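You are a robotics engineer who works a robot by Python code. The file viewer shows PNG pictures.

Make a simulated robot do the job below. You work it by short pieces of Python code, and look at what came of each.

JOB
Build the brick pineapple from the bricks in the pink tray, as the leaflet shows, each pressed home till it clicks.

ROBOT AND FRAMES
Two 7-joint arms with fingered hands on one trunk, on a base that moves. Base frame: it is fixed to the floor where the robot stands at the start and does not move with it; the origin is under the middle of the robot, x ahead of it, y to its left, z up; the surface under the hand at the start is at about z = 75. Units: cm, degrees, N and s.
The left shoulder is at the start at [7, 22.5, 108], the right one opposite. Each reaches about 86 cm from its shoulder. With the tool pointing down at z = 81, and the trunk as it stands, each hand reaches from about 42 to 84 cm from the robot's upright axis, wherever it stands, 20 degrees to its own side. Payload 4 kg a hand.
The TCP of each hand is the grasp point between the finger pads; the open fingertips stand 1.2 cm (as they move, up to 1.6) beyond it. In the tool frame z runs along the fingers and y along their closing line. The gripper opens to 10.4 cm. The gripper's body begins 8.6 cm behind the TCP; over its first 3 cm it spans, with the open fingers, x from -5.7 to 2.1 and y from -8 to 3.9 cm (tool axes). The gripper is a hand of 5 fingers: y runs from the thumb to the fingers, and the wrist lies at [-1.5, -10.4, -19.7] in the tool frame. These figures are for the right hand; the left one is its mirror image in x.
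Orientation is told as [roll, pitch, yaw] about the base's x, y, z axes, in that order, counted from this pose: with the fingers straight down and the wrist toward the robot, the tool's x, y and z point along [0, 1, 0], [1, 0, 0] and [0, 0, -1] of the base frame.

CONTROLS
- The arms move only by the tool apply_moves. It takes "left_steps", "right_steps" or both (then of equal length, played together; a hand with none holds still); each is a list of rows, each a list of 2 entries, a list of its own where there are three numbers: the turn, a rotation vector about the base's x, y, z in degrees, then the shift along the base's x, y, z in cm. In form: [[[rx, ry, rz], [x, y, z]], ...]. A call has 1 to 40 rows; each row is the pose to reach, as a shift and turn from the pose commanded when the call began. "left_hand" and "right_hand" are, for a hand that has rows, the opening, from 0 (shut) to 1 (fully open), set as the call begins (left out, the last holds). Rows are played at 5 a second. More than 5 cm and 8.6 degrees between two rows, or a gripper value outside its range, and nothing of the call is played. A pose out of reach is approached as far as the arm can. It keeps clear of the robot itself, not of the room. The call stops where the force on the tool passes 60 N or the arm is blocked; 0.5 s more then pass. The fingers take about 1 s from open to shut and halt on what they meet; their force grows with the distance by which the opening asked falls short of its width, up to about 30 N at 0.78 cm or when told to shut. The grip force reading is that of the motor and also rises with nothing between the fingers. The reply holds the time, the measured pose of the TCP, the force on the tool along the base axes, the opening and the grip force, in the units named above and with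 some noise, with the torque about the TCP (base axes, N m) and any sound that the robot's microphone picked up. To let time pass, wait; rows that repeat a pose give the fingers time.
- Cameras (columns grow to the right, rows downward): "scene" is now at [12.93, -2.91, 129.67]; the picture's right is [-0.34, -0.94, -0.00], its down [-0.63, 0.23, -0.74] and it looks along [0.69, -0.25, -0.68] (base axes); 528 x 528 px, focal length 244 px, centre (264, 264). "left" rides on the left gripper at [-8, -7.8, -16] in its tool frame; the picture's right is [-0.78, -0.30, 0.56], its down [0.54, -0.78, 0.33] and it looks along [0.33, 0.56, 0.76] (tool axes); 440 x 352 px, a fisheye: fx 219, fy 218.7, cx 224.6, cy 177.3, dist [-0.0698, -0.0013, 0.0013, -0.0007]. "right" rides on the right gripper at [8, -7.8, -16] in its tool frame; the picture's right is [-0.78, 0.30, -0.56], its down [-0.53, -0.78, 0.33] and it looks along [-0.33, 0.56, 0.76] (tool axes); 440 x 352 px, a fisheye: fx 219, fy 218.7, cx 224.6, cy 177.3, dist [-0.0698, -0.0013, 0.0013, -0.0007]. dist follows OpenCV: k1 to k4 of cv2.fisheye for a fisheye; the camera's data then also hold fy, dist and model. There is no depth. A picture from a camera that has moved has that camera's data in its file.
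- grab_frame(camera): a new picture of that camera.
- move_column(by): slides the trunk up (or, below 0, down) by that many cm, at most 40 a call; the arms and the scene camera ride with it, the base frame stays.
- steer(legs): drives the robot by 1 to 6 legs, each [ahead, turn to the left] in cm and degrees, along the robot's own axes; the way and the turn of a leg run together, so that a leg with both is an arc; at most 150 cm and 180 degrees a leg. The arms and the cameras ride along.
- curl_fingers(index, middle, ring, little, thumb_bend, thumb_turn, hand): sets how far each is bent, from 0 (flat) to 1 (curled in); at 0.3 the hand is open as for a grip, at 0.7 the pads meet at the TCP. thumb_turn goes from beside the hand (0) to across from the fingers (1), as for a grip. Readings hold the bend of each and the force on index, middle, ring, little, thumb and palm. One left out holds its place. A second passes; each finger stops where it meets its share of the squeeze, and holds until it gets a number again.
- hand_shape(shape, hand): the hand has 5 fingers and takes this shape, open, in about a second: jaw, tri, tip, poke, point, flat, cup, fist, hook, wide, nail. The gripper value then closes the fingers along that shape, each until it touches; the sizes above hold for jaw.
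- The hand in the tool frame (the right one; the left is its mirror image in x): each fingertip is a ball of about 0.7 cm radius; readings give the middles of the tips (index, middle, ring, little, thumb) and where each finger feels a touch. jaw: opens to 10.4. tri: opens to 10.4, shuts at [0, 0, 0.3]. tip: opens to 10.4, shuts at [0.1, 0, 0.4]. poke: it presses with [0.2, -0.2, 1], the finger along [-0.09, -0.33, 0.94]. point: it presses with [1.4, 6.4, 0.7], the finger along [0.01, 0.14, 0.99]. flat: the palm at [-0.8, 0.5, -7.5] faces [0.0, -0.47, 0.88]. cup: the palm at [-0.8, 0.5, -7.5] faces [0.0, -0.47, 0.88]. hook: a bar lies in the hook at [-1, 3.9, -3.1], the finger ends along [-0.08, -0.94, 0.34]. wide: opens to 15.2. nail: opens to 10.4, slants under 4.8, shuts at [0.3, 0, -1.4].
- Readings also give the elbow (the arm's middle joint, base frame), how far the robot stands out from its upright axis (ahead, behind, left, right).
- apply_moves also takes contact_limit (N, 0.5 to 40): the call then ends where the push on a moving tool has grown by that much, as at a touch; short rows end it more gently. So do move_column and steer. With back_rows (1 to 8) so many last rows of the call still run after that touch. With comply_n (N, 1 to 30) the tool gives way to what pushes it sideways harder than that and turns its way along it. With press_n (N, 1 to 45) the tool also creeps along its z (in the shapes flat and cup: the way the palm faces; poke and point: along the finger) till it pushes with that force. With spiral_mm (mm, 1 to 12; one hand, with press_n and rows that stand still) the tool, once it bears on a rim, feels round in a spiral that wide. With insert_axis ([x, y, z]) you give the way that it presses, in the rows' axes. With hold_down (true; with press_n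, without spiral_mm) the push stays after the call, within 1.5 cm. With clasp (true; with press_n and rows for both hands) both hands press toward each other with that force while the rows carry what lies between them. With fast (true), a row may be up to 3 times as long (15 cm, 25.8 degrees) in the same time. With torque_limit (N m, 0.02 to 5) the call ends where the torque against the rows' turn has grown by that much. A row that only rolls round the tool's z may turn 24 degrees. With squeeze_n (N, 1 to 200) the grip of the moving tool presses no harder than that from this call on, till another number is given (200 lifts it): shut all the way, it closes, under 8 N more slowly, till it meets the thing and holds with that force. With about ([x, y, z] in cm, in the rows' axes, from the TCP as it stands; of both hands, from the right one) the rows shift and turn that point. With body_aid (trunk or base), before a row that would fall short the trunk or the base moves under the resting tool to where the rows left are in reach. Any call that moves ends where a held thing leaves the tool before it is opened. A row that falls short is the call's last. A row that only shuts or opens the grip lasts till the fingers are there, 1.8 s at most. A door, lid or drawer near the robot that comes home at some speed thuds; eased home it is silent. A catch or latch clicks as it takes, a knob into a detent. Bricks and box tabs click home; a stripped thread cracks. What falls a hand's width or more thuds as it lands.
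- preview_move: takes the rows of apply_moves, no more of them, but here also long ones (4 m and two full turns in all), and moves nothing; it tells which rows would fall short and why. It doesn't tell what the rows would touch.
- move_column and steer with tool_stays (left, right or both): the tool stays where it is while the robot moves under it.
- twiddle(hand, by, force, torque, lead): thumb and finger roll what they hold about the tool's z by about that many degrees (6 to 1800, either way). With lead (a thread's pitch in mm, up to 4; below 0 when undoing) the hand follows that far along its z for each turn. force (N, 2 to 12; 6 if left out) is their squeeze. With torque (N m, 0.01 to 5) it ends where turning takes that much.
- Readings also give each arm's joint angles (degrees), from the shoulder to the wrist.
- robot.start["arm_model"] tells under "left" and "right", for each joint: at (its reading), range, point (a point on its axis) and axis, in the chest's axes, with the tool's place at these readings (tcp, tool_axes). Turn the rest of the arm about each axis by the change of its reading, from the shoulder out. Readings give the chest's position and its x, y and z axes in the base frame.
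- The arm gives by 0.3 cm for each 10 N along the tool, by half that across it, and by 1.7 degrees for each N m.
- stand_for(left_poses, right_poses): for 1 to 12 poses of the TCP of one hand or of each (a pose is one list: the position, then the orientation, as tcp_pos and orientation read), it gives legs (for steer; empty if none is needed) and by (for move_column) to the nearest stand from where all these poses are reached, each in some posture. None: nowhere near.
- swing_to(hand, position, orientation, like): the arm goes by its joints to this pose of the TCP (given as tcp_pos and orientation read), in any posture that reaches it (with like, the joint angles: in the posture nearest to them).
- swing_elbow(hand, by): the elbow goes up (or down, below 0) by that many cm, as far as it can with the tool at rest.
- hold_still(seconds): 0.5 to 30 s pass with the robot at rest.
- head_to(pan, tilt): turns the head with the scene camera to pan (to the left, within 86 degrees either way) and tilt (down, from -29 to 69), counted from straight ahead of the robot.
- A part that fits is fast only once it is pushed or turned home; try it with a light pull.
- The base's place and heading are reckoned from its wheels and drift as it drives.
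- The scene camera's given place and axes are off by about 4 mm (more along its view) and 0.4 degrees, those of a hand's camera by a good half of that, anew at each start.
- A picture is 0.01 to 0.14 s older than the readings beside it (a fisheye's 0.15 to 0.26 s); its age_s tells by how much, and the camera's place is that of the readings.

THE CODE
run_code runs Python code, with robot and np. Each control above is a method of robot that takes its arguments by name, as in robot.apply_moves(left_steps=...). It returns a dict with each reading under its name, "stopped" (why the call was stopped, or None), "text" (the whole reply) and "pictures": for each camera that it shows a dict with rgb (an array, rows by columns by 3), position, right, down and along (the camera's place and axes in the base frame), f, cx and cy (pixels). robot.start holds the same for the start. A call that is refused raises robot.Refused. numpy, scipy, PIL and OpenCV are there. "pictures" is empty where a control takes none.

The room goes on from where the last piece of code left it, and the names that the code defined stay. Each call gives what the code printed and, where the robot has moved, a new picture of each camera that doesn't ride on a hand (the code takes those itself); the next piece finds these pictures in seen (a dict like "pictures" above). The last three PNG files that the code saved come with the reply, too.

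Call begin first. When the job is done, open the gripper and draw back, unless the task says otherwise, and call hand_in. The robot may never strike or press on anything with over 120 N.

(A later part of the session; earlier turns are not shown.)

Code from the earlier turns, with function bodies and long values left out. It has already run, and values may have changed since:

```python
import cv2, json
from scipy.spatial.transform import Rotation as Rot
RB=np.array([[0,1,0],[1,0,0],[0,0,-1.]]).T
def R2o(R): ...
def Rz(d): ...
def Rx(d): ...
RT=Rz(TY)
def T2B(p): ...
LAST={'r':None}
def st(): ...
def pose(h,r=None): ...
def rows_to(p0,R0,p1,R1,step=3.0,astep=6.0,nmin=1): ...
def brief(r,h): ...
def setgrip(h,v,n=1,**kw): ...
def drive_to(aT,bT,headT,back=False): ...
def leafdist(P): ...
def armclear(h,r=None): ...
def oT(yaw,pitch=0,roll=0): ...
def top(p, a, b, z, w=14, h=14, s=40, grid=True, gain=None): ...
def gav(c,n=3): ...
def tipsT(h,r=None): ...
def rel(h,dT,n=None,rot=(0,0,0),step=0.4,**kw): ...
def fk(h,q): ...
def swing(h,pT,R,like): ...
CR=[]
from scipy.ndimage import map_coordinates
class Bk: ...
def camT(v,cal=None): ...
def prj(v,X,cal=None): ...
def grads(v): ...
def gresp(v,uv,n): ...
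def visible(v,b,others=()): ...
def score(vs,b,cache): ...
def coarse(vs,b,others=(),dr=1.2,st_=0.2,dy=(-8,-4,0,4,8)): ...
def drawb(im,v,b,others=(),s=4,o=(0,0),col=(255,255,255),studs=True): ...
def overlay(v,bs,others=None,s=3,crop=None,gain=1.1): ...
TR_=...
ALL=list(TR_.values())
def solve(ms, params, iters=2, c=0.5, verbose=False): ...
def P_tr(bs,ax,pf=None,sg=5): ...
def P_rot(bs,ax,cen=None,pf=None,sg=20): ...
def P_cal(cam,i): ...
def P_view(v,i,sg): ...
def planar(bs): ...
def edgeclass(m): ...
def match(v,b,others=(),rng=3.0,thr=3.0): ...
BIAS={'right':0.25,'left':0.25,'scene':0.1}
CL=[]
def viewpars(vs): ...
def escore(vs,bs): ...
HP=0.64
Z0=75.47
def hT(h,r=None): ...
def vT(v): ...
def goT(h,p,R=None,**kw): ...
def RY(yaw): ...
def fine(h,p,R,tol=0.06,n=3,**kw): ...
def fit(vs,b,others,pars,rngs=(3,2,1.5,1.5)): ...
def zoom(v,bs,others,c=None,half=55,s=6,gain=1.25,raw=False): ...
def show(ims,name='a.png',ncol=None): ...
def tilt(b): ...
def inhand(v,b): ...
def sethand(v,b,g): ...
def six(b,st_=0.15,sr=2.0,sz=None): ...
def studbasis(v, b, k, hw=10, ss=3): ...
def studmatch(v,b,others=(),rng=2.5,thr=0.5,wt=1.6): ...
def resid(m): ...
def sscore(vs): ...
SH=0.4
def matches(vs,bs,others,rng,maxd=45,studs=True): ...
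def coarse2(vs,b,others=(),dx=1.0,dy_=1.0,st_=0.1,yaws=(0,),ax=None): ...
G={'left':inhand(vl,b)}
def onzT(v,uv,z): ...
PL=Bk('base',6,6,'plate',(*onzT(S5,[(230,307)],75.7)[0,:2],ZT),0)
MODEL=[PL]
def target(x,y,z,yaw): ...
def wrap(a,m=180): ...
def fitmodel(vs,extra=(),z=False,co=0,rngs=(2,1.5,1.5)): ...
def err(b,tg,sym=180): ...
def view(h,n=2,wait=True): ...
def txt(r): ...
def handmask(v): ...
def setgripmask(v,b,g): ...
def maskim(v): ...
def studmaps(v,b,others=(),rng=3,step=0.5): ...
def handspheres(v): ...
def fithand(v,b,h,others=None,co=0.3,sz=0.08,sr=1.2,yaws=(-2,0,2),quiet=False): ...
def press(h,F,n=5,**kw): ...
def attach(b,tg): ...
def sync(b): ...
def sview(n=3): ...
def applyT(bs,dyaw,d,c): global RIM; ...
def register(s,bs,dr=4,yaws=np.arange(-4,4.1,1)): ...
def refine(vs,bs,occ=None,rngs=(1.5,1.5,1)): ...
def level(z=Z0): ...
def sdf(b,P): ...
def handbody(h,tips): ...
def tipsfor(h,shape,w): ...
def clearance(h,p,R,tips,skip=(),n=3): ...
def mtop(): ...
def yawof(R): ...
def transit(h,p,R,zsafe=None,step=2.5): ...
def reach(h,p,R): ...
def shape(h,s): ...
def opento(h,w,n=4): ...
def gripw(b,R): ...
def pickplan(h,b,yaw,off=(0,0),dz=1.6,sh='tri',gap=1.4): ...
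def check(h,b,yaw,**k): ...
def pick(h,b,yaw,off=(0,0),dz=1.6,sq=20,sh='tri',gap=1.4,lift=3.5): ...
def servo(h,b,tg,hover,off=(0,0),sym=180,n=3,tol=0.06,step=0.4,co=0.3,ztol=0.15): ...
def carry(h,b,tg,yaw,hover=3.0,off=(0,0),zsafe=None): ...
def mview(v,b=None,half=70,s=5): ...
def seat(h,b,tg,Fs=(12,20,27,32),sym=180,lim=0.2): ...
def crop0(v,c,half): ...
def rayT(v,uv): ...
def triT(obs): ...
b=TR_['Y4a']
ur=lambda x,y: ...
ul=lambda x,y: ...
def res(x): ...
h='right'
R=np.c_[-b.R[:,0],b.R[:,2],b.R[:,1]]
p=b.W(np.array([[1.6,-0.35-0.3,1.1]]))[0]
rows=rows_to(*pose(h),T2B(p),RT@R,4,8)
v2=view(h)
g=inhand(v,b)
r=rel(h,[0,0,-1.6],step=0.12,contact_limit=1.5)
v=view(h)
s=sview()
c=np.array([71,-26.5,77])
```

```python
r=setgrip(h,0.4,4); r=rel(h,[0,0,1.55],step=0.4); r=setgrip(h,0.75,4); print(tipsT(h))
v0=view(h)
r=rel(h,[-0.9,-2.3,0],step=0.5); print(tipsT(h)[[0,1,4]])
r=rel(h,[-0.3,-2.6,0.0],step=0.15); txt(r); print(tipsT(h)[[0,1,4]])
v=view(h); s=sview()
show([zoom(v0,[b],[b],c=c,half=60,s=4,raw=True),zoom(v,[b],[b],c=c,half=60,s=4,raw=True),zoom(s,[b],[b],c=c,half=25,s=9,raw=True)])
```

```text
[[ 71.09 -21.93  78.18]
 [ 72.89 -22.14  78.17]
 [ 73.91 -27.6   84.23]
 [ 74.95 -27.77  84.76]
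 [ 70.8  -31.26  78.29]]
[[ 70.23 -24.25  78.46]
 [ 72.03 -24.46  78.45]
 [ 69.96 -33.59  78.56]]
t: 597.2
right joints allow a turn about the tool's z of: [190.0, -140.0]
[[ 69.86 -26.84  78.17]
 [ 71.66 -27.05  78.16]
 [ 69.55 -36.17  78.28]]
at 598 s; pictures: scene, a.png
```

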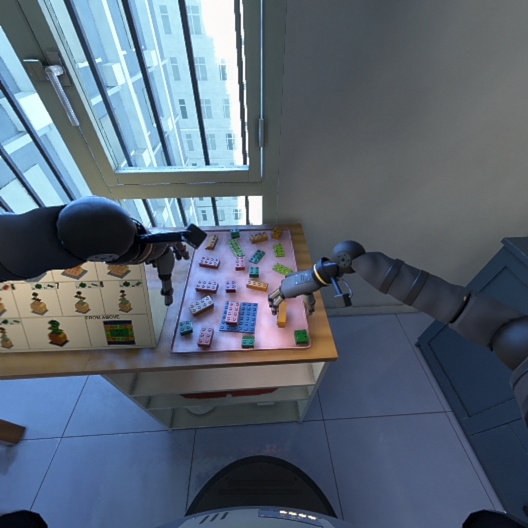

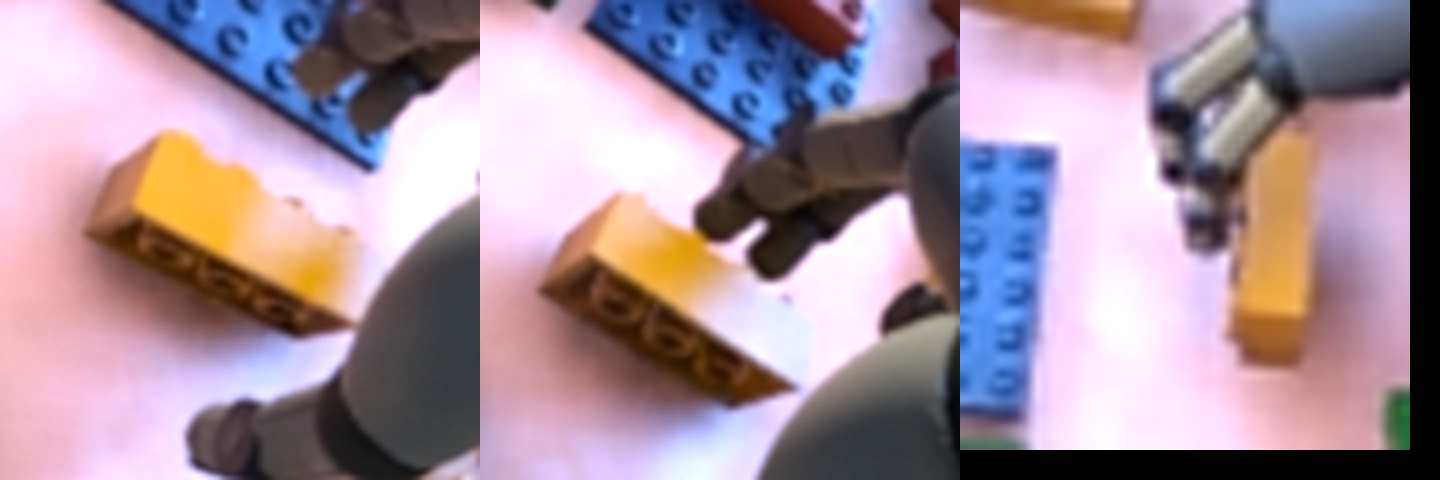

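```python
rel(h,[0,0,4],step=1)
goT(h,np.array([70.5,-31,83.]),RY(-5),quiet=True,astep=7)
shape(h,'tip'); print(opento(h,8))
v=view(h); s=sview()
b.R=Rz(-6)@np.c_[[1,0,0],[0,0,-1],[0,1,0]]; b.p=np.array([70.3,-29.9,Z0+1.6])
print(coarse([v,s],b,[b],1.0,0.1,(-6,-3,0,3,6)))
for rng in (2.5,2,1.5): print(solve(matches([v,s],[b],[b],rng,studs=False),planar([b]),2)[:2])
print(b.p,b.yaw)
cb=b.W(np.array([[0,0,1.0]]))[0]
for ang in (-30,45):
    R=Rz(b.yaw)@Rx(ang)@RB; p=cb-R[:,2]*0.35
    print(ang,clearance(h,p,R,tipsfor(h,'tip',7.8),[b],4)); print(robot.preview_move(right_steps=rows_to(*pose(h),T2B(p),RT@R,4,8))['text'].split('\n')[0])
show([zoom(v,[b],[b],half=60,s=5),zoom(s,[b],[b],half=25,s=12)])
```

```text
8.0
(np.float64(14.346506626884006), array([-0.2, -0. ,  0. ]), 0)
(np.float64(0.36230503472229925), 222)
(np.float64(0.33075982190321557), 219)
(np.float64(0.33384926033983875), 225)
[ 70.01 -29.93  77.07] -7.22891895214042
-30 [(0.81, 'Y3a'), (2.77, 'G2c'), (3.88, 'YSa'), (3.98, 'rim')]
every row is in reach
45 [(-0.24, 'rim'), (0.34, 'Y3a'), (1.01, 'G2c'), (5.88, 'YSa')]
every row is in reach
at 606 s; pictures: scene, a.png
```

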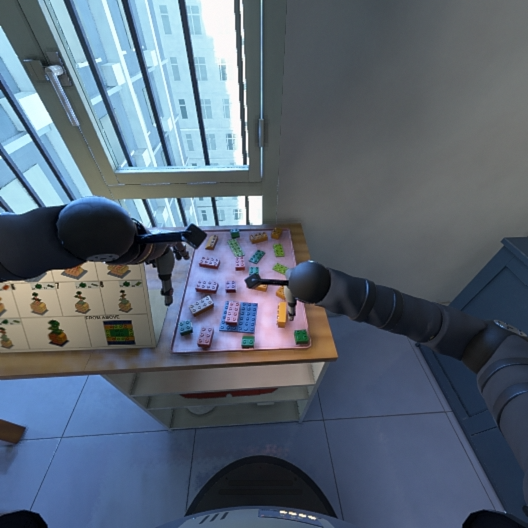

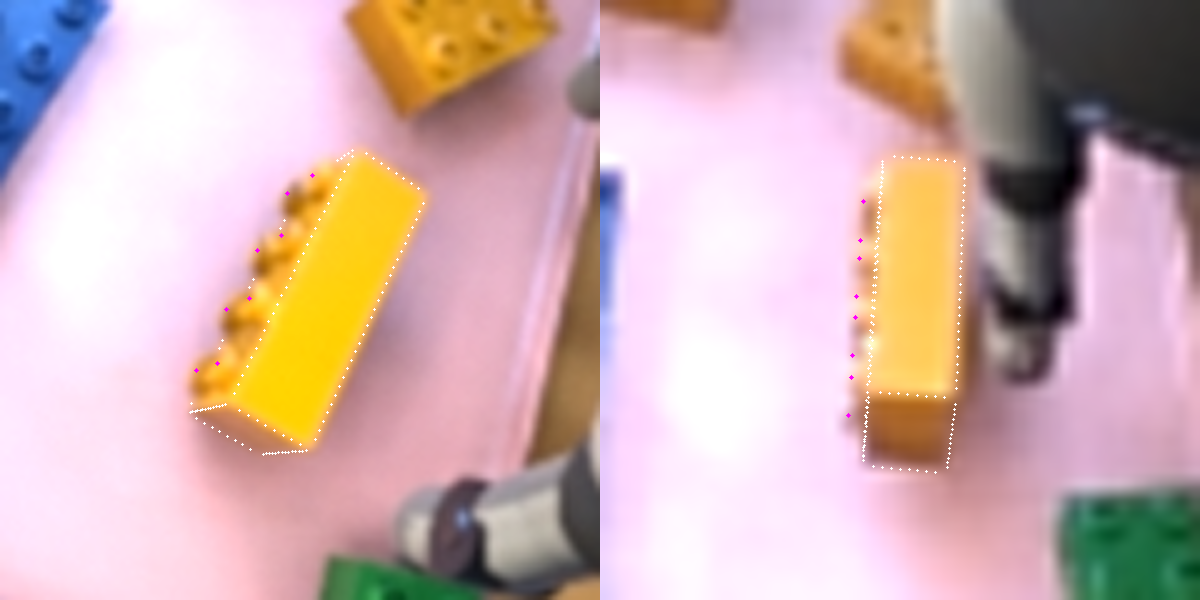

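```python
def floorclear(h,p,R,tips):
    S=handbody(h,tips); return round(float(((p+S[:,:3]@R.T)[:,2]-S[:,3]).min()-Z0),2)
Ra=Rz(b.yaw)@Rx(-35)@RB; pa=cb-Ra[:,2]*0.35+Ra[:,1]*0.1
Rb=Rz(b.yaw)@Rx(35)@RB; pb=np.array([69.5,-26.5,Z0+1.5])-Rb[:,2]*0.35
for p,R in ((pa,Ra),(pb,Rb)): print(clearance(h,p,R,tipsfor(h,'tip',7.8),[b],4),floorclear(h,p,R,tipsfor(h,'tip',7.8)))
goT(h,pa+[0,0,5],Ra,quiet=True); fine(h,pa+[0,0,3],Ra)
r=goT(h,pa,Ra,step=0.35,contact_limit=3); v=view(h)
r=setgrip(h,0.42,7,squeeze_n=10); brief(r,h); v2=view(h); print(LAST['r'][h+'_fingertips'],LAST['r'][h+'_finger forces'])
r=rel(h,[0,0,3],step=0.5); brief(r,h); v3=view(h)
goT(h,pb+[0,0,3],Rb,step=1,astep=5); v4=view(h); s=sview(); print(LAST['r'][h+'_finger forces'])
g=inhand(v,b); ims=[zoom(v,[b],[b],s=4)]
for vv in (v2,v3,v4): sethand(vv,b,g); ims.append(zoom(vv,[b],[b],s=4))
ims.append(zoom(s,[b],[b],half=22,s=10)); show(ims,ncol=3)
```

```text
[(0.76, 'Y3a'), (2.78, 'G2c'), (3.53, 'YSa'), (4.08, 'rim')] 0.94
[(1.91, 'Y3a'), (2.19, 'rim'), (2.91, 'G2c'), (3.98, 'GSa')] 0.84
right T [ 70.16 -28.77  77.21] o [-34.9, 0.1, -26.2] F [-0.3, -0.3, -0.3] w 7.82 stop None {}
  err 0.18 0.4
right T [ 70.3  -28.84  77.27] o [-34.9, 0.0, -26.2] F [0.2, 0.6, 1.1] w 5.15 stop None {}
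[[-0.03, 3.2, 0.36], [-0.86, -0.22, -5.88], [-2.51, -0.52, -6.5], [-3.85, -0.59, -6.97], [-0.02, -3.56, 0.28]] [7.5, 0.0, 0.0, 0.1, 7.4, 0.1]
right T [ 70.31 -28.89  80.28] o [-34.8, 0.0, -26.1] F [0.4, -0.2, 0.1] w 5.09 stop None {}
right T [ 69.33 -26.65  80.44] o [34.9, 0.4, -26.9] F [-0.7, -0.6, -0.5] w 5.09 stop None {}
  err 0.24 0.6
[9.1, 0.0, 0.0, 0.0, 9.0, 0.1]
at 620 s; pictures: scene, a.png
```

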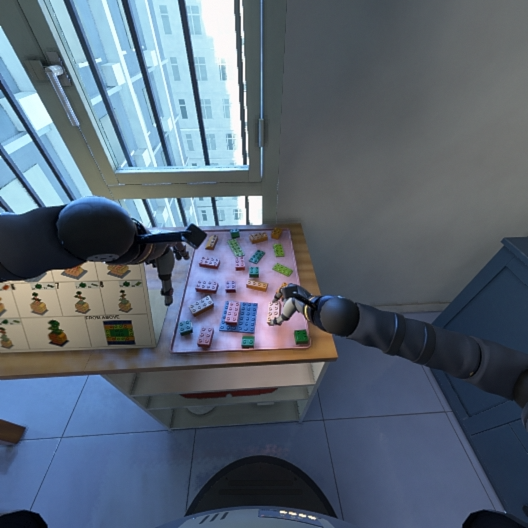

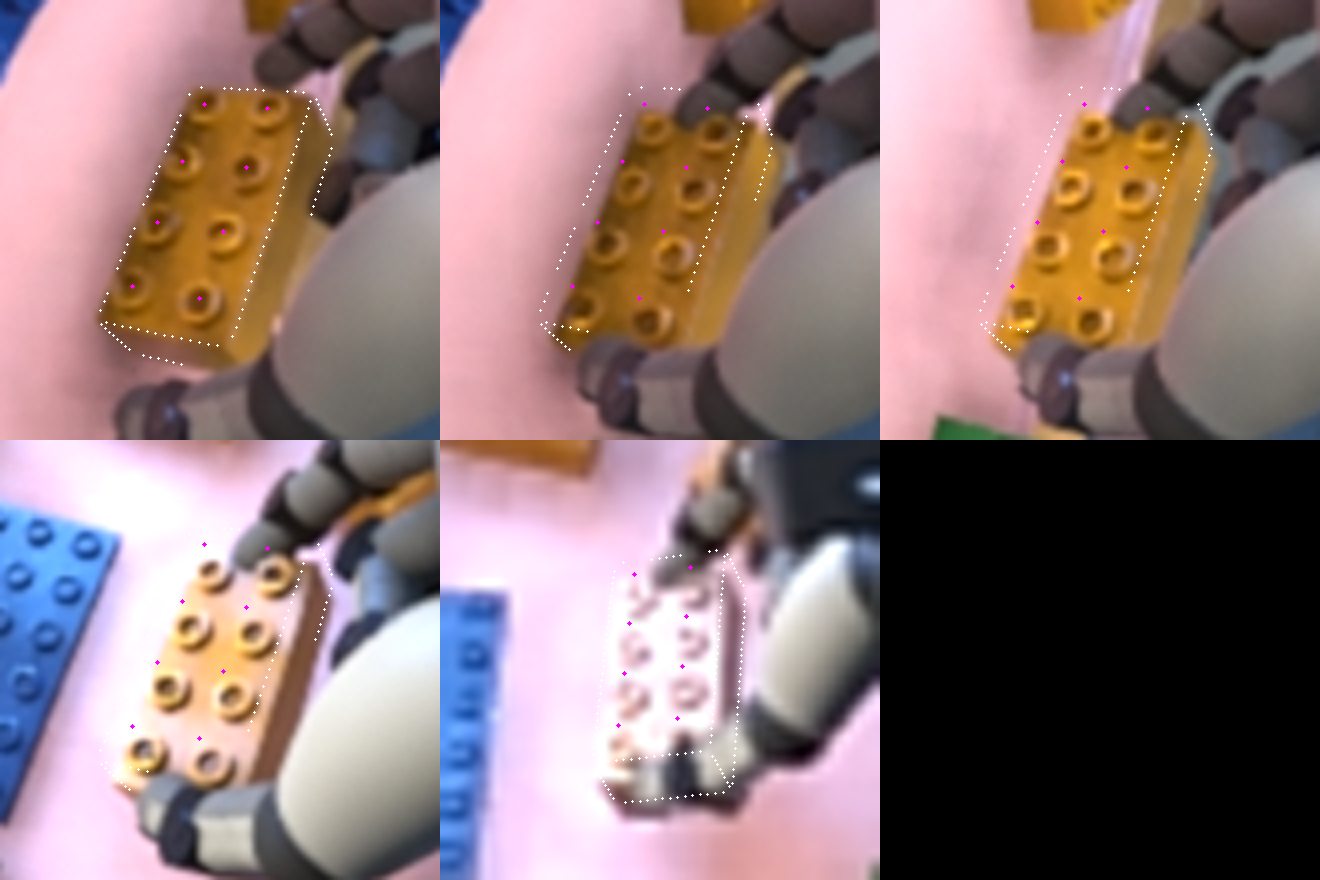

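```python
r=rel(h,[0,0,-2.2],step=0.5); r=rel(h,[0,0,-1.0],step=0.12,contact_limit=1.5); brief(r,h)
r=setgrip(h,0.76,5); txt(r)
r=rel(h,[0,0,4],step=0.8)
goT(h,np.array([69.5,-27,82.]),RY(-7),quiet=True); shape(h,'tri'); v=view(h)
b.R=Rz(-7); b.p=np.array([69.0,-26.6,Z0]); ALL.append(b)
print(coarse2([v],b,ALL,1.0,1.0,0.1,yaws=(-8,-4,0,4,8)),fit([v],b,ALL,planar([b])),b.p,b.yaw)
print(fitmodel([v],ALL),PL.p,PL.yaw)
show([overlay(v,ALL+MODEL,s=3,crop=(30,110,290,340))])
```

```text
right T [ 69.45 -26.72  77.7 ] o [35.0, 0.6, -26.9] F [-0.4, -1.7, 4.7] w 4.62 stop stopped in row 8 (right hand): the force on the tool changed by as much as was asked; the commanded pose now lies on the row's line, as far along as the tool got {}
t: 626.8
right joints allow a turn about the tool's z of: [120.0, -340.0]
(np.float64(29.6), array([0.04, 0.3 , 0.  ]), 0) (np.float64(0.25), 153) [ 68.96 -26.29  75.47] -8.534534648509563
((np.float64(0.38), 340), array([0.02, 0.1 , 0.  ]), np.float64(-0.15)) [ 70.73 -16.97  75.47] 173.4852261619428
at 632 s; pictures: scene, a.png
```

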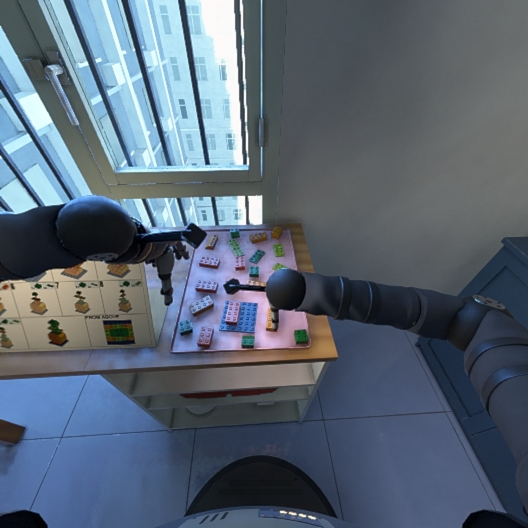

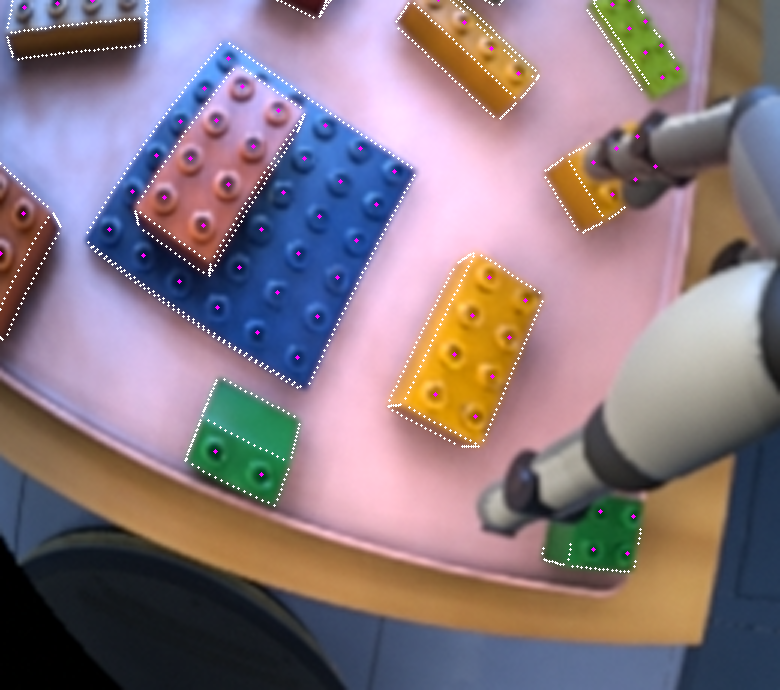

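```python
def unload(h,up=1.0):
    # take the push off, then rise
    for i in range(8):
        F=LAST['r'].get(h+'_mean force',LAST['r'][h+'_contact_force'])[2]
        if F<1.2: break
        rel(h,[0,0,max(0.15,F*0.055)],n=2); st()
    if up: rel(h,[0,0,up],step=0.5)
def toppress(h,b,yaw,Fs=(10,20,28,34),at=(0,0),w=0.35,n=6,move=True):
    R=RY(yaw+wrap(b.yaw-yaw,90)); top_=b.W(np.array([[at[0],at[1],b.h+SH]]))[0]
    if move: transit(h,top_+[0,0,2.2],R,zsafe=top_[2]+2.6)
    shape(h,'tri'); opento(h,w,5); r=st(); t=np.array(r[h+'_fingertips']); cy=(t[0,1]/2+t[1,1]/2+t[4,1])/2
    p=top_+[0,0,1.45]-R[:,1]*cy
    fine(h,p,R,contact_limit=3)
    r,ex=press(h,4,5); ok='click' in ex
    for F in Fs:
        if ok: break
        r,ex=press(h,F,n)
        ok='click' in ex
        if r['stopped'] or 'pop' in ex: break
    v=view(h); print(LAST['r'][h+'_fingertips'])
    unload(h,1.5); return ok,v
o=TR_['O4a']; ok,v=toppress('right',o,-7,Fs=(10,20,30)); print(ok)
v2=view('right'); print(fitmodel([v2],ALL))
show([mview(v),mview(v2)])
```

```text
press 4 d [ 0.17  0.03 -0.13] z 79.65 F [0.67, -0.23, 2.65] [1.1, 0.4, 5.6] o [-0.2, -0.1, -25.7] []
press 10 d [ 0.09  0.05 -0.18] z 79.47 F [1.81, -0.35, 9.05] [1.5, -0.4, 13.0] o [-0.1, -0.6, -25.7] []
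press 20 d [-0.01  0.13 -0.03] z 79.44 F [1.92, -2.18, 17.91] [1.5, -1.6, 20.4] o [0.1, -1.0, -25.8] ['heard: click']
[[0.76, 0.96, 0.36], [-0.9, 0.9, 0.36], [-2.52, -0.67, -5.52], [-3.58, -0.76, -6.07], [-0.05, -0.94, 0.23]]
True
((np.float64(1.03), 189), array([-0.14, -0.18,  0.  ]), np.float64(-0.66))
at 650 s; pictures: scene, a.png
```

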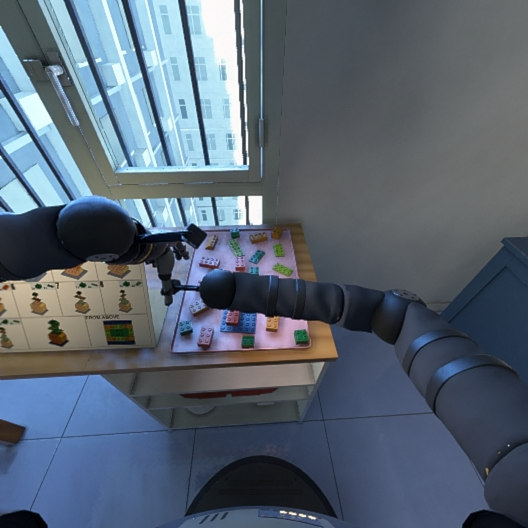

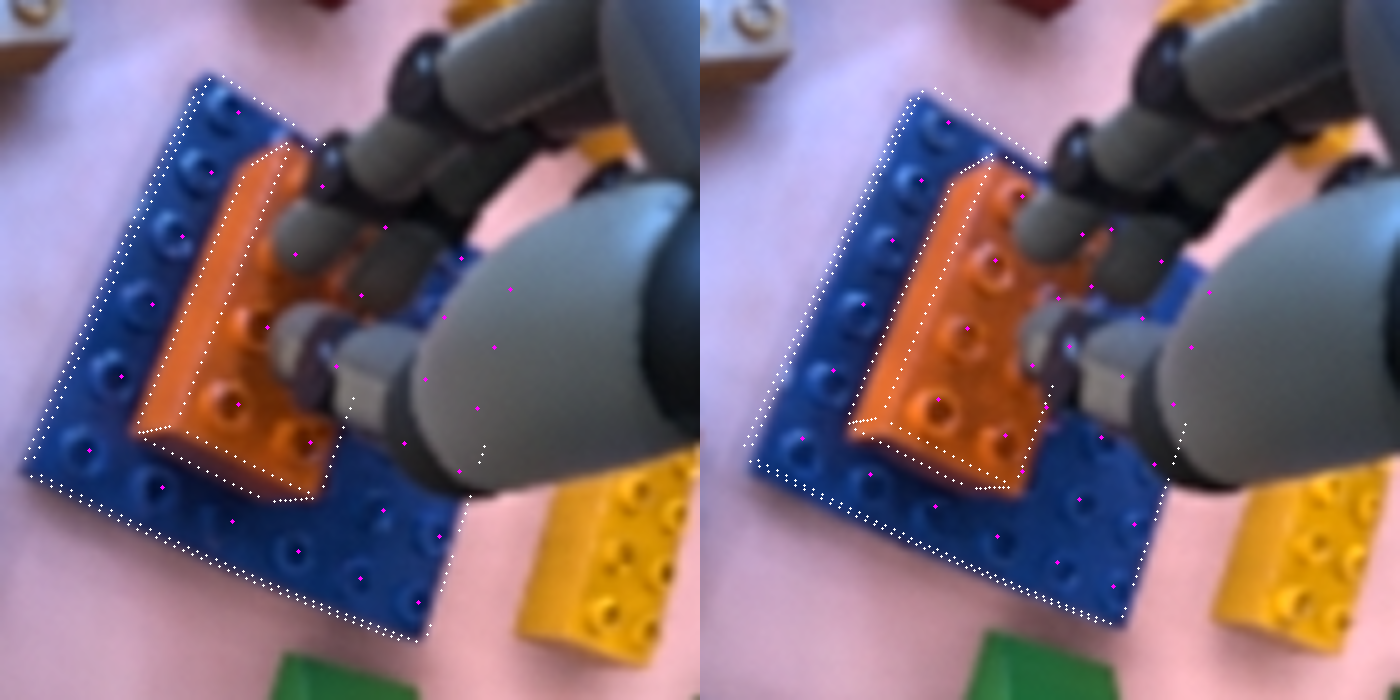

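```python
def coarseM(vs,extra=(),dr=0.6,yaws=(-3,-1.5,0,1.5,3),st_=0.1):
    g=np.arange(-dr,dr+1e-6,st_); D=np.array([(x,y,0) for x in g for y in g]); best=(-1,); oth=MODEL+list(extra); items=[]
    for v in vs:
        for x in MODEL:
            ok,uv,n=visible(v,x,oth)
            if ok.sum()>=3: items.append(('e',v,x.W(x.P[ok]),n[ok]))
            if np.linalg.norm(camT(v)[0]-x.p)<34:
                rg=float(np.ceil((dr*1.3+0.3)*v['f']/np.linalg.norm(camT(v)[0]-x.p)))
                for k,u0,M,off in studmaps(v,x,oth,rg,1.0): items.append(('s',v,x.W(np.array([[*x.S[k],x.h]])),(u0,M,off)))
    c=PL.p.copy()
    for y in yaws:
        S=np.zeros(len(D)); Q=Rz(y)
        for kind,v,P,q in items:
            P=c+(P-c)@Q.T
            if kind=='e': S+=np.sqrt(np.linalg.norm(gresp(v,prj(v,(P[:,None]+D[None]).reshape(-1,3)).reshape(len(P),len(D),2),q),axis=2)).sum(0)/25
            else:
                U=prj(v,P+D)-q[0]; S+=2*map_coordinates(q[1],[U[:,1]-q[2][0],U[:,0]-q[2][0]],order=1)**2
        if S.max()>best[0]: best=(round(S.max(),1),D[S.argmax()],y)
    Q=Rz(best[2])
    for x in MODEL: x.p=c+Q@(x.p-c)+best[1]; x.R=Q@x.R
    return best
def fitmodel(vs,extra=(),z=False,rngs=(2,1.5,1.5),dr=0.4):
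    p0=PL.p.copy(); y0=PL.yaw
    if dr: coarseM(vs,extra,dr,yaws=(-1.5,0,1.5) if dr<0.5 else (-4.5,-3,-1.5,0,1.5,3,4.5))
    pars=[P_tr(MODEL,(1,0,0),None,1),P_tr(MODEL,(0,1,0),None,1),P_rot(MODEL,(0,0,1))]+([P_tr(MODEL,(0,0,1))] if z else [])
    s=fit(vs,MODEL,MODEL+list(extra),pars,rngs[-3:]); return (float(s[0]),s[1]) if s else None,PL.p-p0,round(float(wrap(PL.yaw-y0)),2)
print(fitmodel([v2],ALL,dr=0.6))
b=TR_['Y4a']; ims=pick('right',b,-8,sq=22); show(ims)
```

```text
((0.47, 256), array([-0.13, -0.05,  0.  ]), 1.98)
look (np.float64(0.29), 146) [-0.03 -0.    0.  ] -8.4 open 7.68
gripped (np.float64(0.64), 95) [-0.16 -0.47  1.74] yaw off 1.8 w 4.61 [9.2, 9.5, 0.1, 0.0, 19.2, 0.1]
inhand (np.float64(0.17), 101) [-0.09 -0.53  1.7 ] tilt [1.8  0.33] yaw -7.47
at 663 s; pictures: scene, a.png
```

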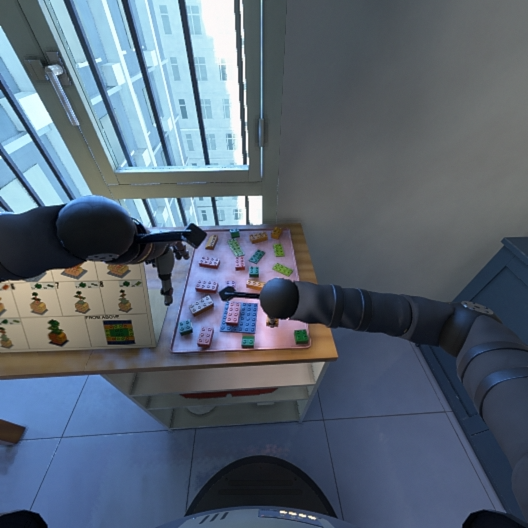

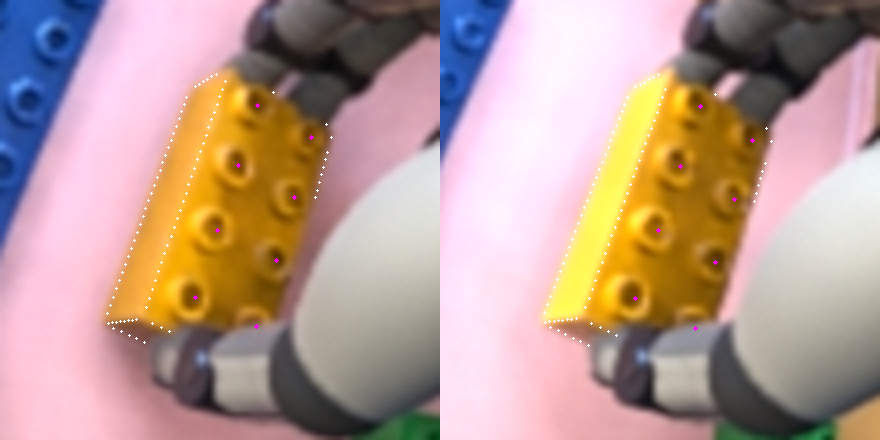

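```python
h='right'; TG=(0,1,HP,0)
carry(h,b,TG,-7,3.0,(0,0.3))
v=servo(h,b,TG,2.7,(0,0.25),n=1,tol=0.1); im0=mview(v,b)
v=servo(h,b,TG,0.7,(0,0.2),n=1)
v=servo(h,b,TG,0.65,(0,0.0),n=2); im1=mview(v,b)
r,ex=press(h,4,6); v=servo(h,b,TG,0,n=0)
show([im0,im1,mview(v,b)],ncol=2)
```

```text
servo m (0.51, 291) [-0.04  0.02] -0.25 | b (np.float64(0.24), 100) [-0.01 -0.56  1.67] tilt [1.82 0.94] | err(model) [-0.   -0.34 -3.13] 0.0
servo m (0.44, 290) [ 0.01 -0.03] 0.01 | b (np.float64(0.23), 96) [-0.01 -0.57  1.67] tilt [1.75 0.9 ] | err(model) [ 0.01 -0.29 -2.67] 0.0
servo m (0.45, 292) [-0. -0.] 0.07 | b (np.float64(0.23), 97) [-0.01 -0.56  1.67] tilt [1.72 0.81] | err(model) [ 0.02 -0.29 -2.67] 0.0
servo m (0.49, 284) [0.12 0.05] 0.11 | b (np.float64(0.38), 90) [-0.06 -0.55  1.66] tilt [-1.51  0.62] | err(model) [-0.03 -0.22 -0.7 ] -0.1
servo m (0.5, 289) [-0.01  0.  ] -0.05 | b (np.float64(0.31), 68) [-0.08 -0.55  1.66] tilt [-2.15  0.97] | err(model) [-0.02 -0.25 -0.71] -0.2
servo m (0.45, 295) [-0.09  0.04] 0.04 | b (np.float64(0.87), 64) [-0.13 -0.49  1.71] tilt [0.76 0.32] | err(model) [ 0.06 -0.04 -0.64] -0.3
Traceback (most recent call last):
  File "code77", line 6, in <module>
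    v=servo(h,b,TG,0.65,(0,0.0),n=2); im1=mview(v,b)
  File "code60", line 8, in servo
    assert s[0] and s[0][0]<0.7 and sb[0]<0.7
           ^^^^^^^^^^^^^^^^^^^^^^^^^^^^^^^^^^
AssertionError
at 671 s; pictures: scene
```

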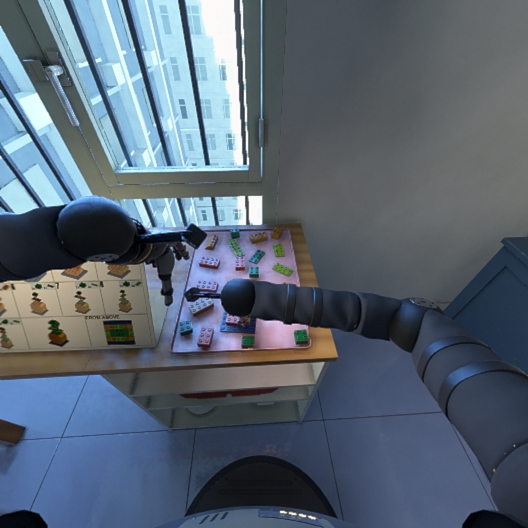

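```python
v=view(h); 
G[h]=(np.array([-0.01,-0.56,1.67]),G[h][1]); sethand(v,b,G[h]); setgripmask(v,b,G[h])
print(fitmodel([v],[b]+ALL)); im=mview(v,b,60,8)
ms=matches([v],MODEL,MODEL+[b]+ALL,1.5)
for m in ms: 
    r_=resid(m); print(m['b'].name,'stud' if 'PP' in m else 'edge',len(r_),np.round(np.median(np.abs(r_))*1.48,2), np.round(r_.reshape(2,-1).mean(1),2) if 'PP' in m else np.round(r_.mean(),2))
print(fitmodel([v],[b]+ALL,z=True,dr=0)); level(); fitmodel([v],[b]+ALL)
show([im])
```

```text
((0.5, 295), array([-0.01, -0.01,  0.  ]), 0.02)
base edge 121 0.15 0.0
base stud 18 0.58 [0.11 0.19]
O4a edge 141 0.88 -0.4
O4a stud 16 0.19 [0.12 0.11]
((0.4, 298), array([-0.02,  0.03,  0.09]), 0.05)
at 672 s; pictures: scene, a.png
```

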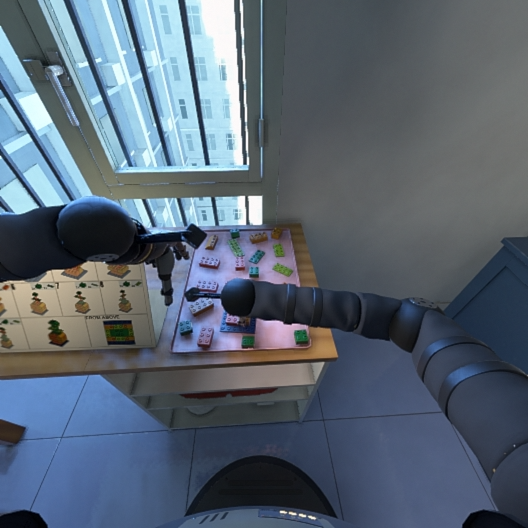

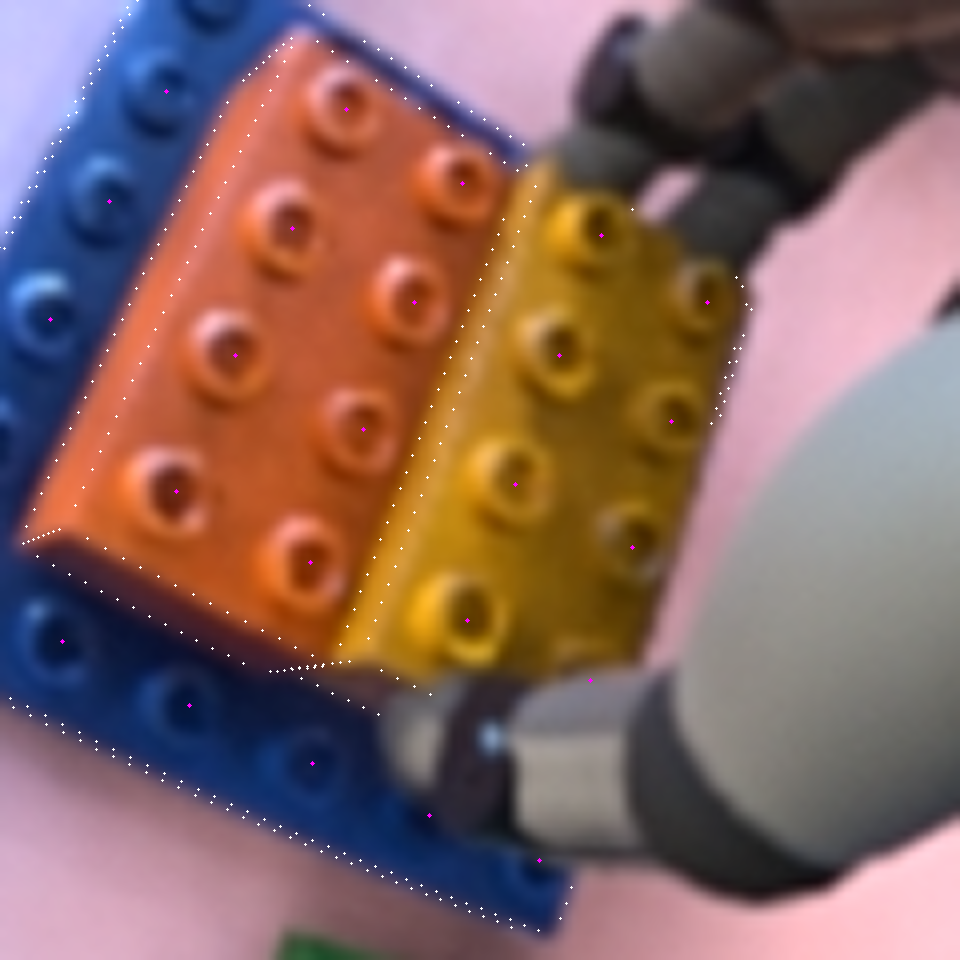

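```python
GAM=2.2
def grads(v):
    if v.get('Gk')!=GAM:
        im=(np.clip(v['rgb'].astype(np.float32),0,255)/255)**GAM
        im=cv2.GaussianBlur(im,(0,0),0.5)
        loc=cv2.GaussianBlur(im,(0,0),7); v['Gn']=(255/GAM)*(loc*0.5+loc.mean(2,keepdims=True)*0.5+0.002)**(1/GAM-1)
        G_=[]
        for dx,dy in ((1,0),(0,1)):
            g=cv2.Scharr(im,cv2.CV_32F,dx,dy)/32*v['Gn']; lum=g.mean(2,keepdims=True); G_.append((g-lum)*1.6+lum*0.8)
        v['G']=np.dstack(G_).astype(np.float32); v['Gk']=GAM
    return v['G']
BIAS.update(right=0,left=0,scene=0)
OLD={}
for nm,(a_,b_,y_) in dict(O4a=(68.6,-17.13,-14.2),Y4a=(69.94,-27.66,-52.4),Y4b=(73.55,-6.45,-57.3),Y3a=(78.43,-30.79,-37.2),O3a=(63.8,-8.88,-6.9),R2=(80.49,-14.41,2.0),G2b=(86.51,-21.69,-2.2),G2c=(62.99,-33.75,2.8),O3b=(90.59,-16.88,4.9),O4b=(80.73,-7.08,81.1)).items():
    x=TR_[nm]; OLD[nm]=Bk(nm,x.nx,x.ny,x.kind,(a_,b_,Z0),y_)
OL=list(OLD.values())
for GAM in (1.0,1.6,2.2):
    out=[]
    for vs in (CR[1:8],CL[1:6]):
        rs=np.concatenate([resid(m) for m in matches(vs,OL,OL,2,30,studs=False)]); out.append((round(float(np.median(rs)),2),round(float(np.median(np.abs(rs))*1.48),2)))
    print(GAM,out,fitmodel([v],[b]+ALL,dr=0))
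```

```text
1.0 [(0.26, 0.47), (0.26, 0.46)] ((0.41, 296), array([ 0.01, -0.  ,  0.  ]), 0.09)
1.6 [(0.08, 0.27), (0.06, 0.23)] ((0.19, 280), array([-0.02, -0.01,  0.  ]), -0.09)
2.2 [(-0.05, 0.33), (-0.11, 0.34)] ((0.26, 269), array([-0.02, -0.01,  0.  ]), -0.13)
at 672 s; pictures: none, as the robot has not moved
```

```python
GAM=1.7
def servo(h,b,tg,hover,off=(0,0),sym=180,n=3,tol=0.06,step=0.4,co=0.2,ztol=0.15,sr=0.4,sz=0.04):
    for i in range(n+1):
        v=view(h); sethand(v,b,G[h]); setgripmask(v,b,G[h]); s=fitmodel([v],[b]+ALL)
        sb=fithand(v,b,h,[b]+[x for x in MODEL if x.p[2]+x.h>b.p[2]+0.1],co=co,quiet=True,sr=sr,sz=sz); e,ey=err(b,tg,sym)
        print('servo m',s[0],s[1][:2],s[2],'| b',float(sb[0]),sb[1],G[h][0],'tilt',tilt(b),'| err(model)',e@PL.R,round(ey,1))
        e=e+PL.R@np.array([off[0],off[1],0])
        if i==n or (np.linalg.norm(e[:2])<tol and abs(ey)<0.7 and abs(e[2]+hover)<ztol): break
        assert s[0] and s[0][0]<0.7 and sb[0]<0.8
        p,R=vT(v); Q=Rz(ey); d=e+[0,0,hover]+(Q@(p-b.p)-(p-b.p))
        rv=Rot.from_matrix(RY(yawof(R)+ey)@R.T).as_rotvec(degrees=True)
        if np.linalg.norm(rv[:2])<0.6: rv[:2]=0
        r=rel(h,d,rot=rv,n=max(2,int(np.ceil(np.linalg.norm(d)/step)),int(abs(ey)/3)+1),contact_limit=3)
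        if r['stopped']: print(r['stopped']); v=view(h); break
    return v
v=servo(h,b,TG,0.65,(0,0.0),n=1,sr=1.0,sz=0.08); im1=mview(v,b)
r,ex=press(h,4,6); v=servo(h,b,TG,0,n=0)
r,ex=press(h,8,6); v=servo(h,b,TG,0,n=0)
show([im1,mview(v,b)],ncol=2)
```

```text
servo m (0.21, 279) [0.02 0.01] 0.1 | b 0.43 61 [-0.16 -0.46  1.72] tilt [0.06 0.17] | err(model) [ 0.11 -0.05 -0.62] -0.5
servo m (0.21, 295) [0.06 0.01] -0.2 | b 0.49 55 [-0.16 -0.47  1.73] tilt [0.26 0.47] | err(model) [ 0.04 -0.08 -0.53] -0.2
press 4 d [-0.16  0.08 -0.26] z 78.09 F [0.61, -0.41, 2.17] [0.4, -0.5, 3.3] o [0.0, -0.2, -25.8] []
servo m (0.3, 301) [-0.11  0.09] 0.67 | b 0.47 61 [-0.06 -0.45  1.74] tilt [-0.06  0.05] | err(model) [ 0.05  0.03 -0.2 ] -0.2
press 8 d [ 0.11  0.06 -0.4 ] z 77.67 F [1.47, -0.67, 5.47] [2.8, -1.1, 7.6] o [0.0, -0.3, -25.8] []
servo m (0.34, 293) [ 0.11 -0.01] -1.0 | b 0.37 47 [-0.15 -0.33  1.73] tilt [-0.11 -0.11] | err(model) [ 0.17 -0.09  0.16] -0.8
at 679 s; pictures: scene, a.png
```

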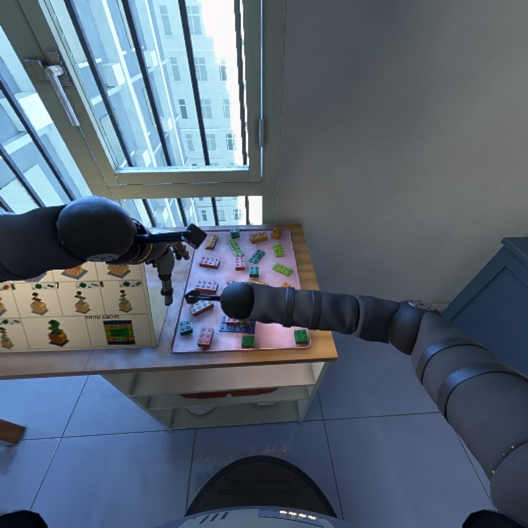

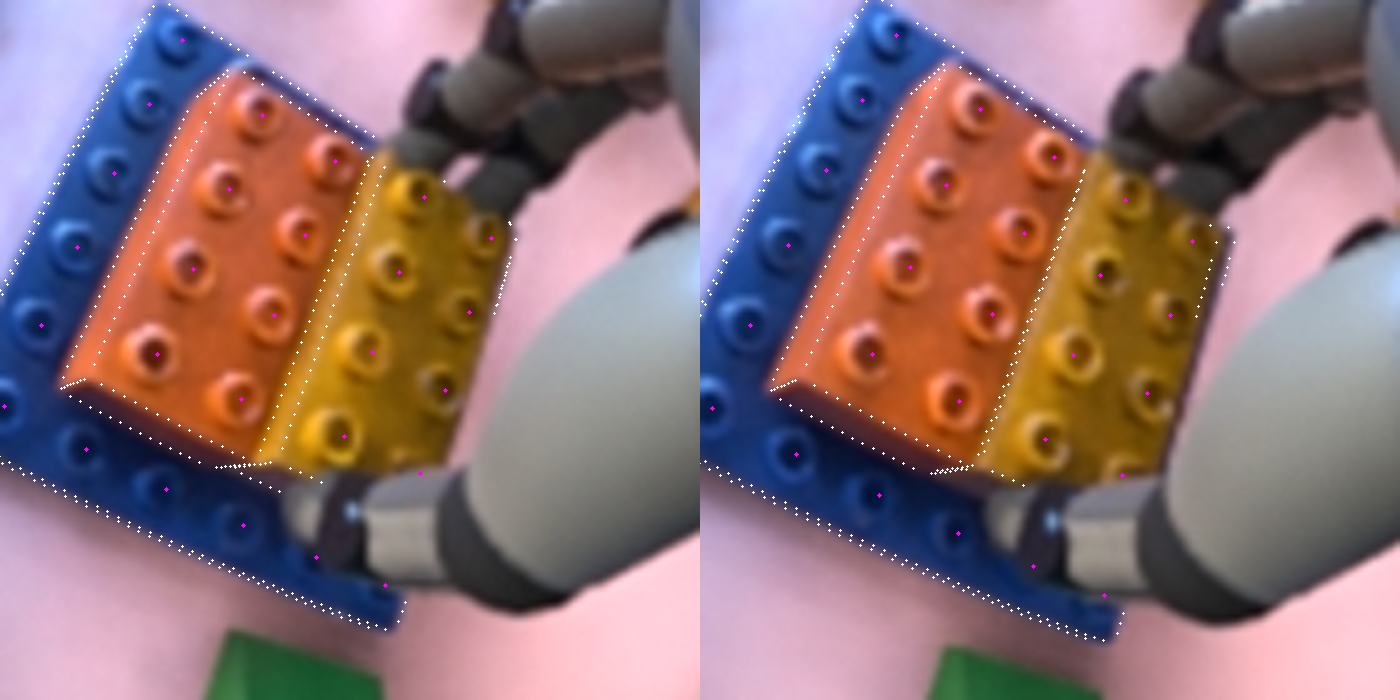

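```python
def release(h,b,gap=1.3,up=2.6):
    F=LAST['r'].get(h+'_mean force',LAST['r'][h+'_contact_force'])[2]
    if F>2.5: rel(h,[0,0,(F-2)*0.05],n=2)
    w=gripw(b,hT(h)[1]); r=setgrip(h,min(1,(w+gap)/10.4),5)
    ex=[l for l in r['text'].split('\n') if l.startswith('heard')]
    r=rel(h,[0,0,up],step=0.5); ex+=[l for l in r['text'].split('\n') if l.startswith('heard')]
    if ex: print('release',ex)
def inspect(vs,b,tg,z0=0.2,sym=180):
    p,y=target(*tg); b.p=p+[0,0,z0]; b.R=Rz(y+wrap(b.yaw-y,360)-wrap(b.yaw-y,sym))
    s=fitmodel(vs,[b]+ALL); p,y=target(*tg); b.p=p+[0,0,z0]; b.R=Rz(y+wrap(b.yaw-y,360)-wrap(b.yaw-y,sym))
    oth=[b]+[x for x in MODEL if x is not b]
    coarse2(vs,b,oth,0.3,0.3,0.1,yaws=(-2,0,2)); sb=fit(vs,b,oth,six(b,0.3,3,0.15),(2,1.5,1.5))
    d=(b.p-p)@PL.R; print('inspect m',s,'b',sb,'offset(model)',d,'tilt',tilt(b),'dyaw',round(wrap(b.yaw-y,sym),1)); return d
release(h,b); v1=view(h)
goT(h,hT(h)[0]+[1.5,-2,0.5],RY(70),quiet=True,astep=7); v2=view(h)
inspect([v1],b,TG); inspect([v2],b,TG); inspect([v1,v2],b,TG)
show([mview(v1,b),mview(v2,b)])
```

```text
inspect m ((0.2, 299), array([ 0.13, -0.08,  0.  ]), 0.95) b (np.float64(0.23), 107) offset(model) [-0.    0.01  0.22] tilt [-1.95  0.84] dyaw 0.1
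inspect m ((0.31, 269), array([0.16, 0.01, 0.  ]), -0.04) b (np.float64(0.13), 153) offset(model) [-0.02 -0.    0.3 ] tilt [-0.61  0.25] dyaw -0.2
inspect m ((0.48, 560), array([-0.12, -0.01,  0.  ]), 0.11) b (np.float64(0.23), 243) offset(model) [-0.16 -0.03  0.26] tilt [-0.9   0.15] dyaw -0.2
at 688 s; pictures: scene, a.png
```

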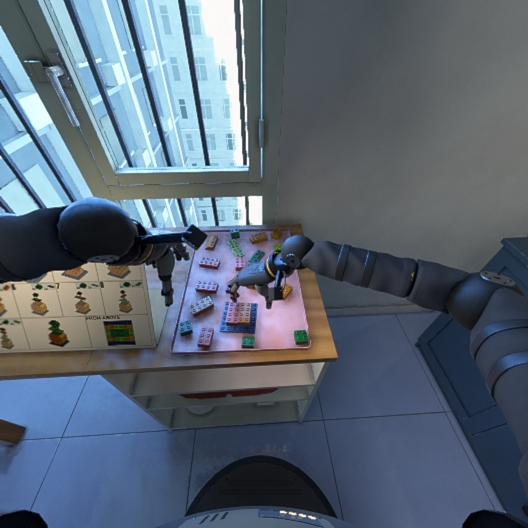

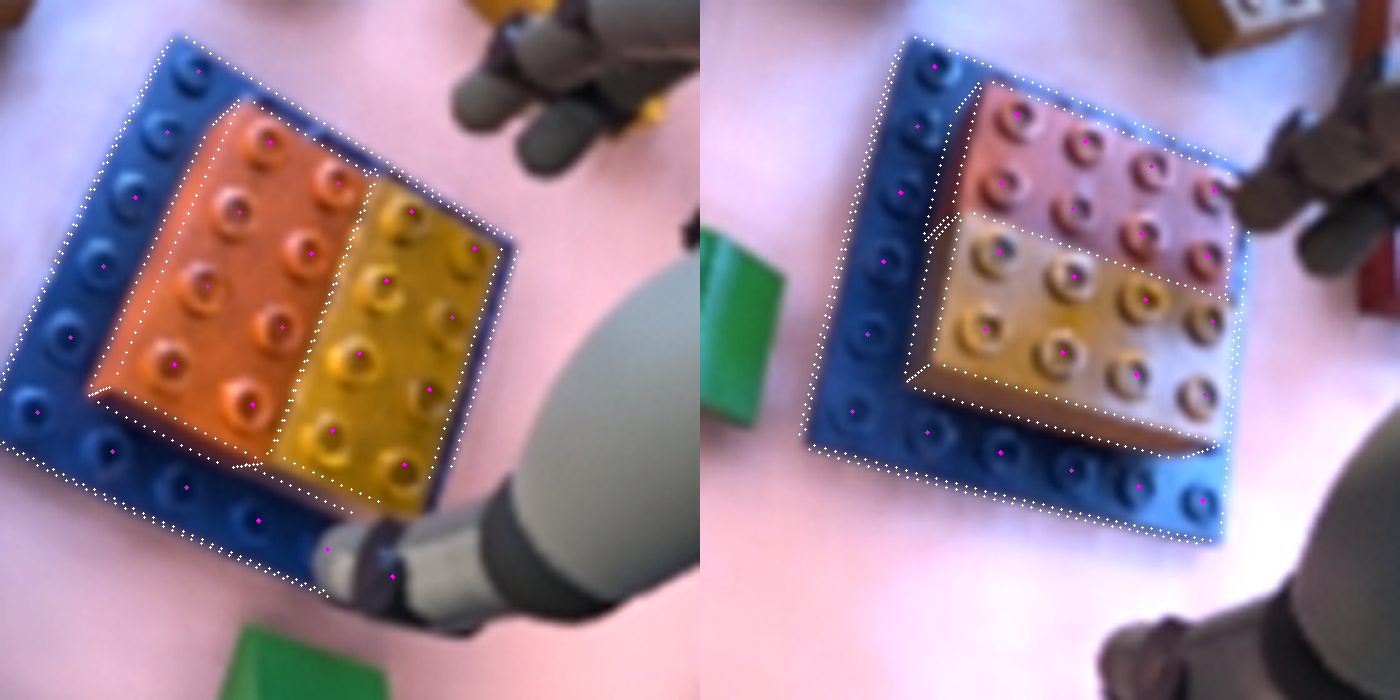

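```python
def inspect(vs,b,tg,z0=0.2,sym=180):
    def put():
        p,y=target(*tg); b.p=p+[0,0,z0]; b.R=Rz(y+wrap(b.yaw-y,360)-wrap(b.yaw-y,sym)); return p,y
    put(); oth=[b]+[x for x in MODEL if x is not b]; ref=[x for x in MODEL if x is not b]
    s=fitmodel(vs[:1],[b]+ALL); p,y=put()
    for v in vs[1:]:
        v['dc']=np.zeros(6); fit([v],ref,oth+ALL,[P_view(v,i,0.15) for i in range(6)],(3,2,1.5))
    coarse2(vs,b,oth,0.3,0.3,0.1,yaws=(-2,0,2)); sb=fit(vs,b,oth,six(b,0.3,3,0.15),(2,1.5,1.5))
    d=(b.p-p)@PL.R; print('inspect m',s,'b',sb,'offset(model)',d,'tilt',tilt(b),'dyaw',round(wrap(b.yaw-y,sym),1)); return d
inspect([v2,v1],b,TG)
ok,v=toppress('right',b,-7); print(ok)
rel(h,[0,0,1.5],step=0.8); opento(h,8); v2=view('right'); inspect([v2],b,TG,0.0)
if ok: attach(b,TG)
show([mview(v2,b)])
```

```text
inspect m ((0.3, 264), array([0.12, 0.01, 0.  ]), -0.11) b (np.float64(0.19), 260) offset(model) [-0.02 -0.02  0.24] tilt [-0.97  0.7 ] dyaw -0.1
press 4 d [ 0.08  0.1  -0.41] z 79.79 F [0.12, -0.16, 1.49] [0.7, -0.1, 5.2] o [-0.1, -0.1, -24.3] []
press 10 d [ 0.05 -0.29 -0.13] z 79.66 F [0.59, -1.1, 8.04] [-0.3, -1.4, 12.1] o [-0.2, -0.2, -24.2] []
press 20 d [-0.01  0.43 -0.37] z 79.29 F [0.61, -0.73, 16.58] [-1.0, -0.4, 24.5] o [-0.1, -0.4, -24.0] ['heard: click']
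[[0.83, 0.86, 0.38], [-0.94, 0.81, 0.3], [-2.39, -0.68, -5.5], [-3.66, -0.75, -6.11], [0.03, -1.01, 0.24]]
True
inspect m ((0.22, 318), array([-0.32, -0.06,  0.  ]), 0.19) b (np.float64(0.2), 102) offset(model) [ 0.01 -0.02 -0.01] tilt [-0.21 -0.1 ] dyaw 0.2
at 710 s; pictures: scene, a.png
```

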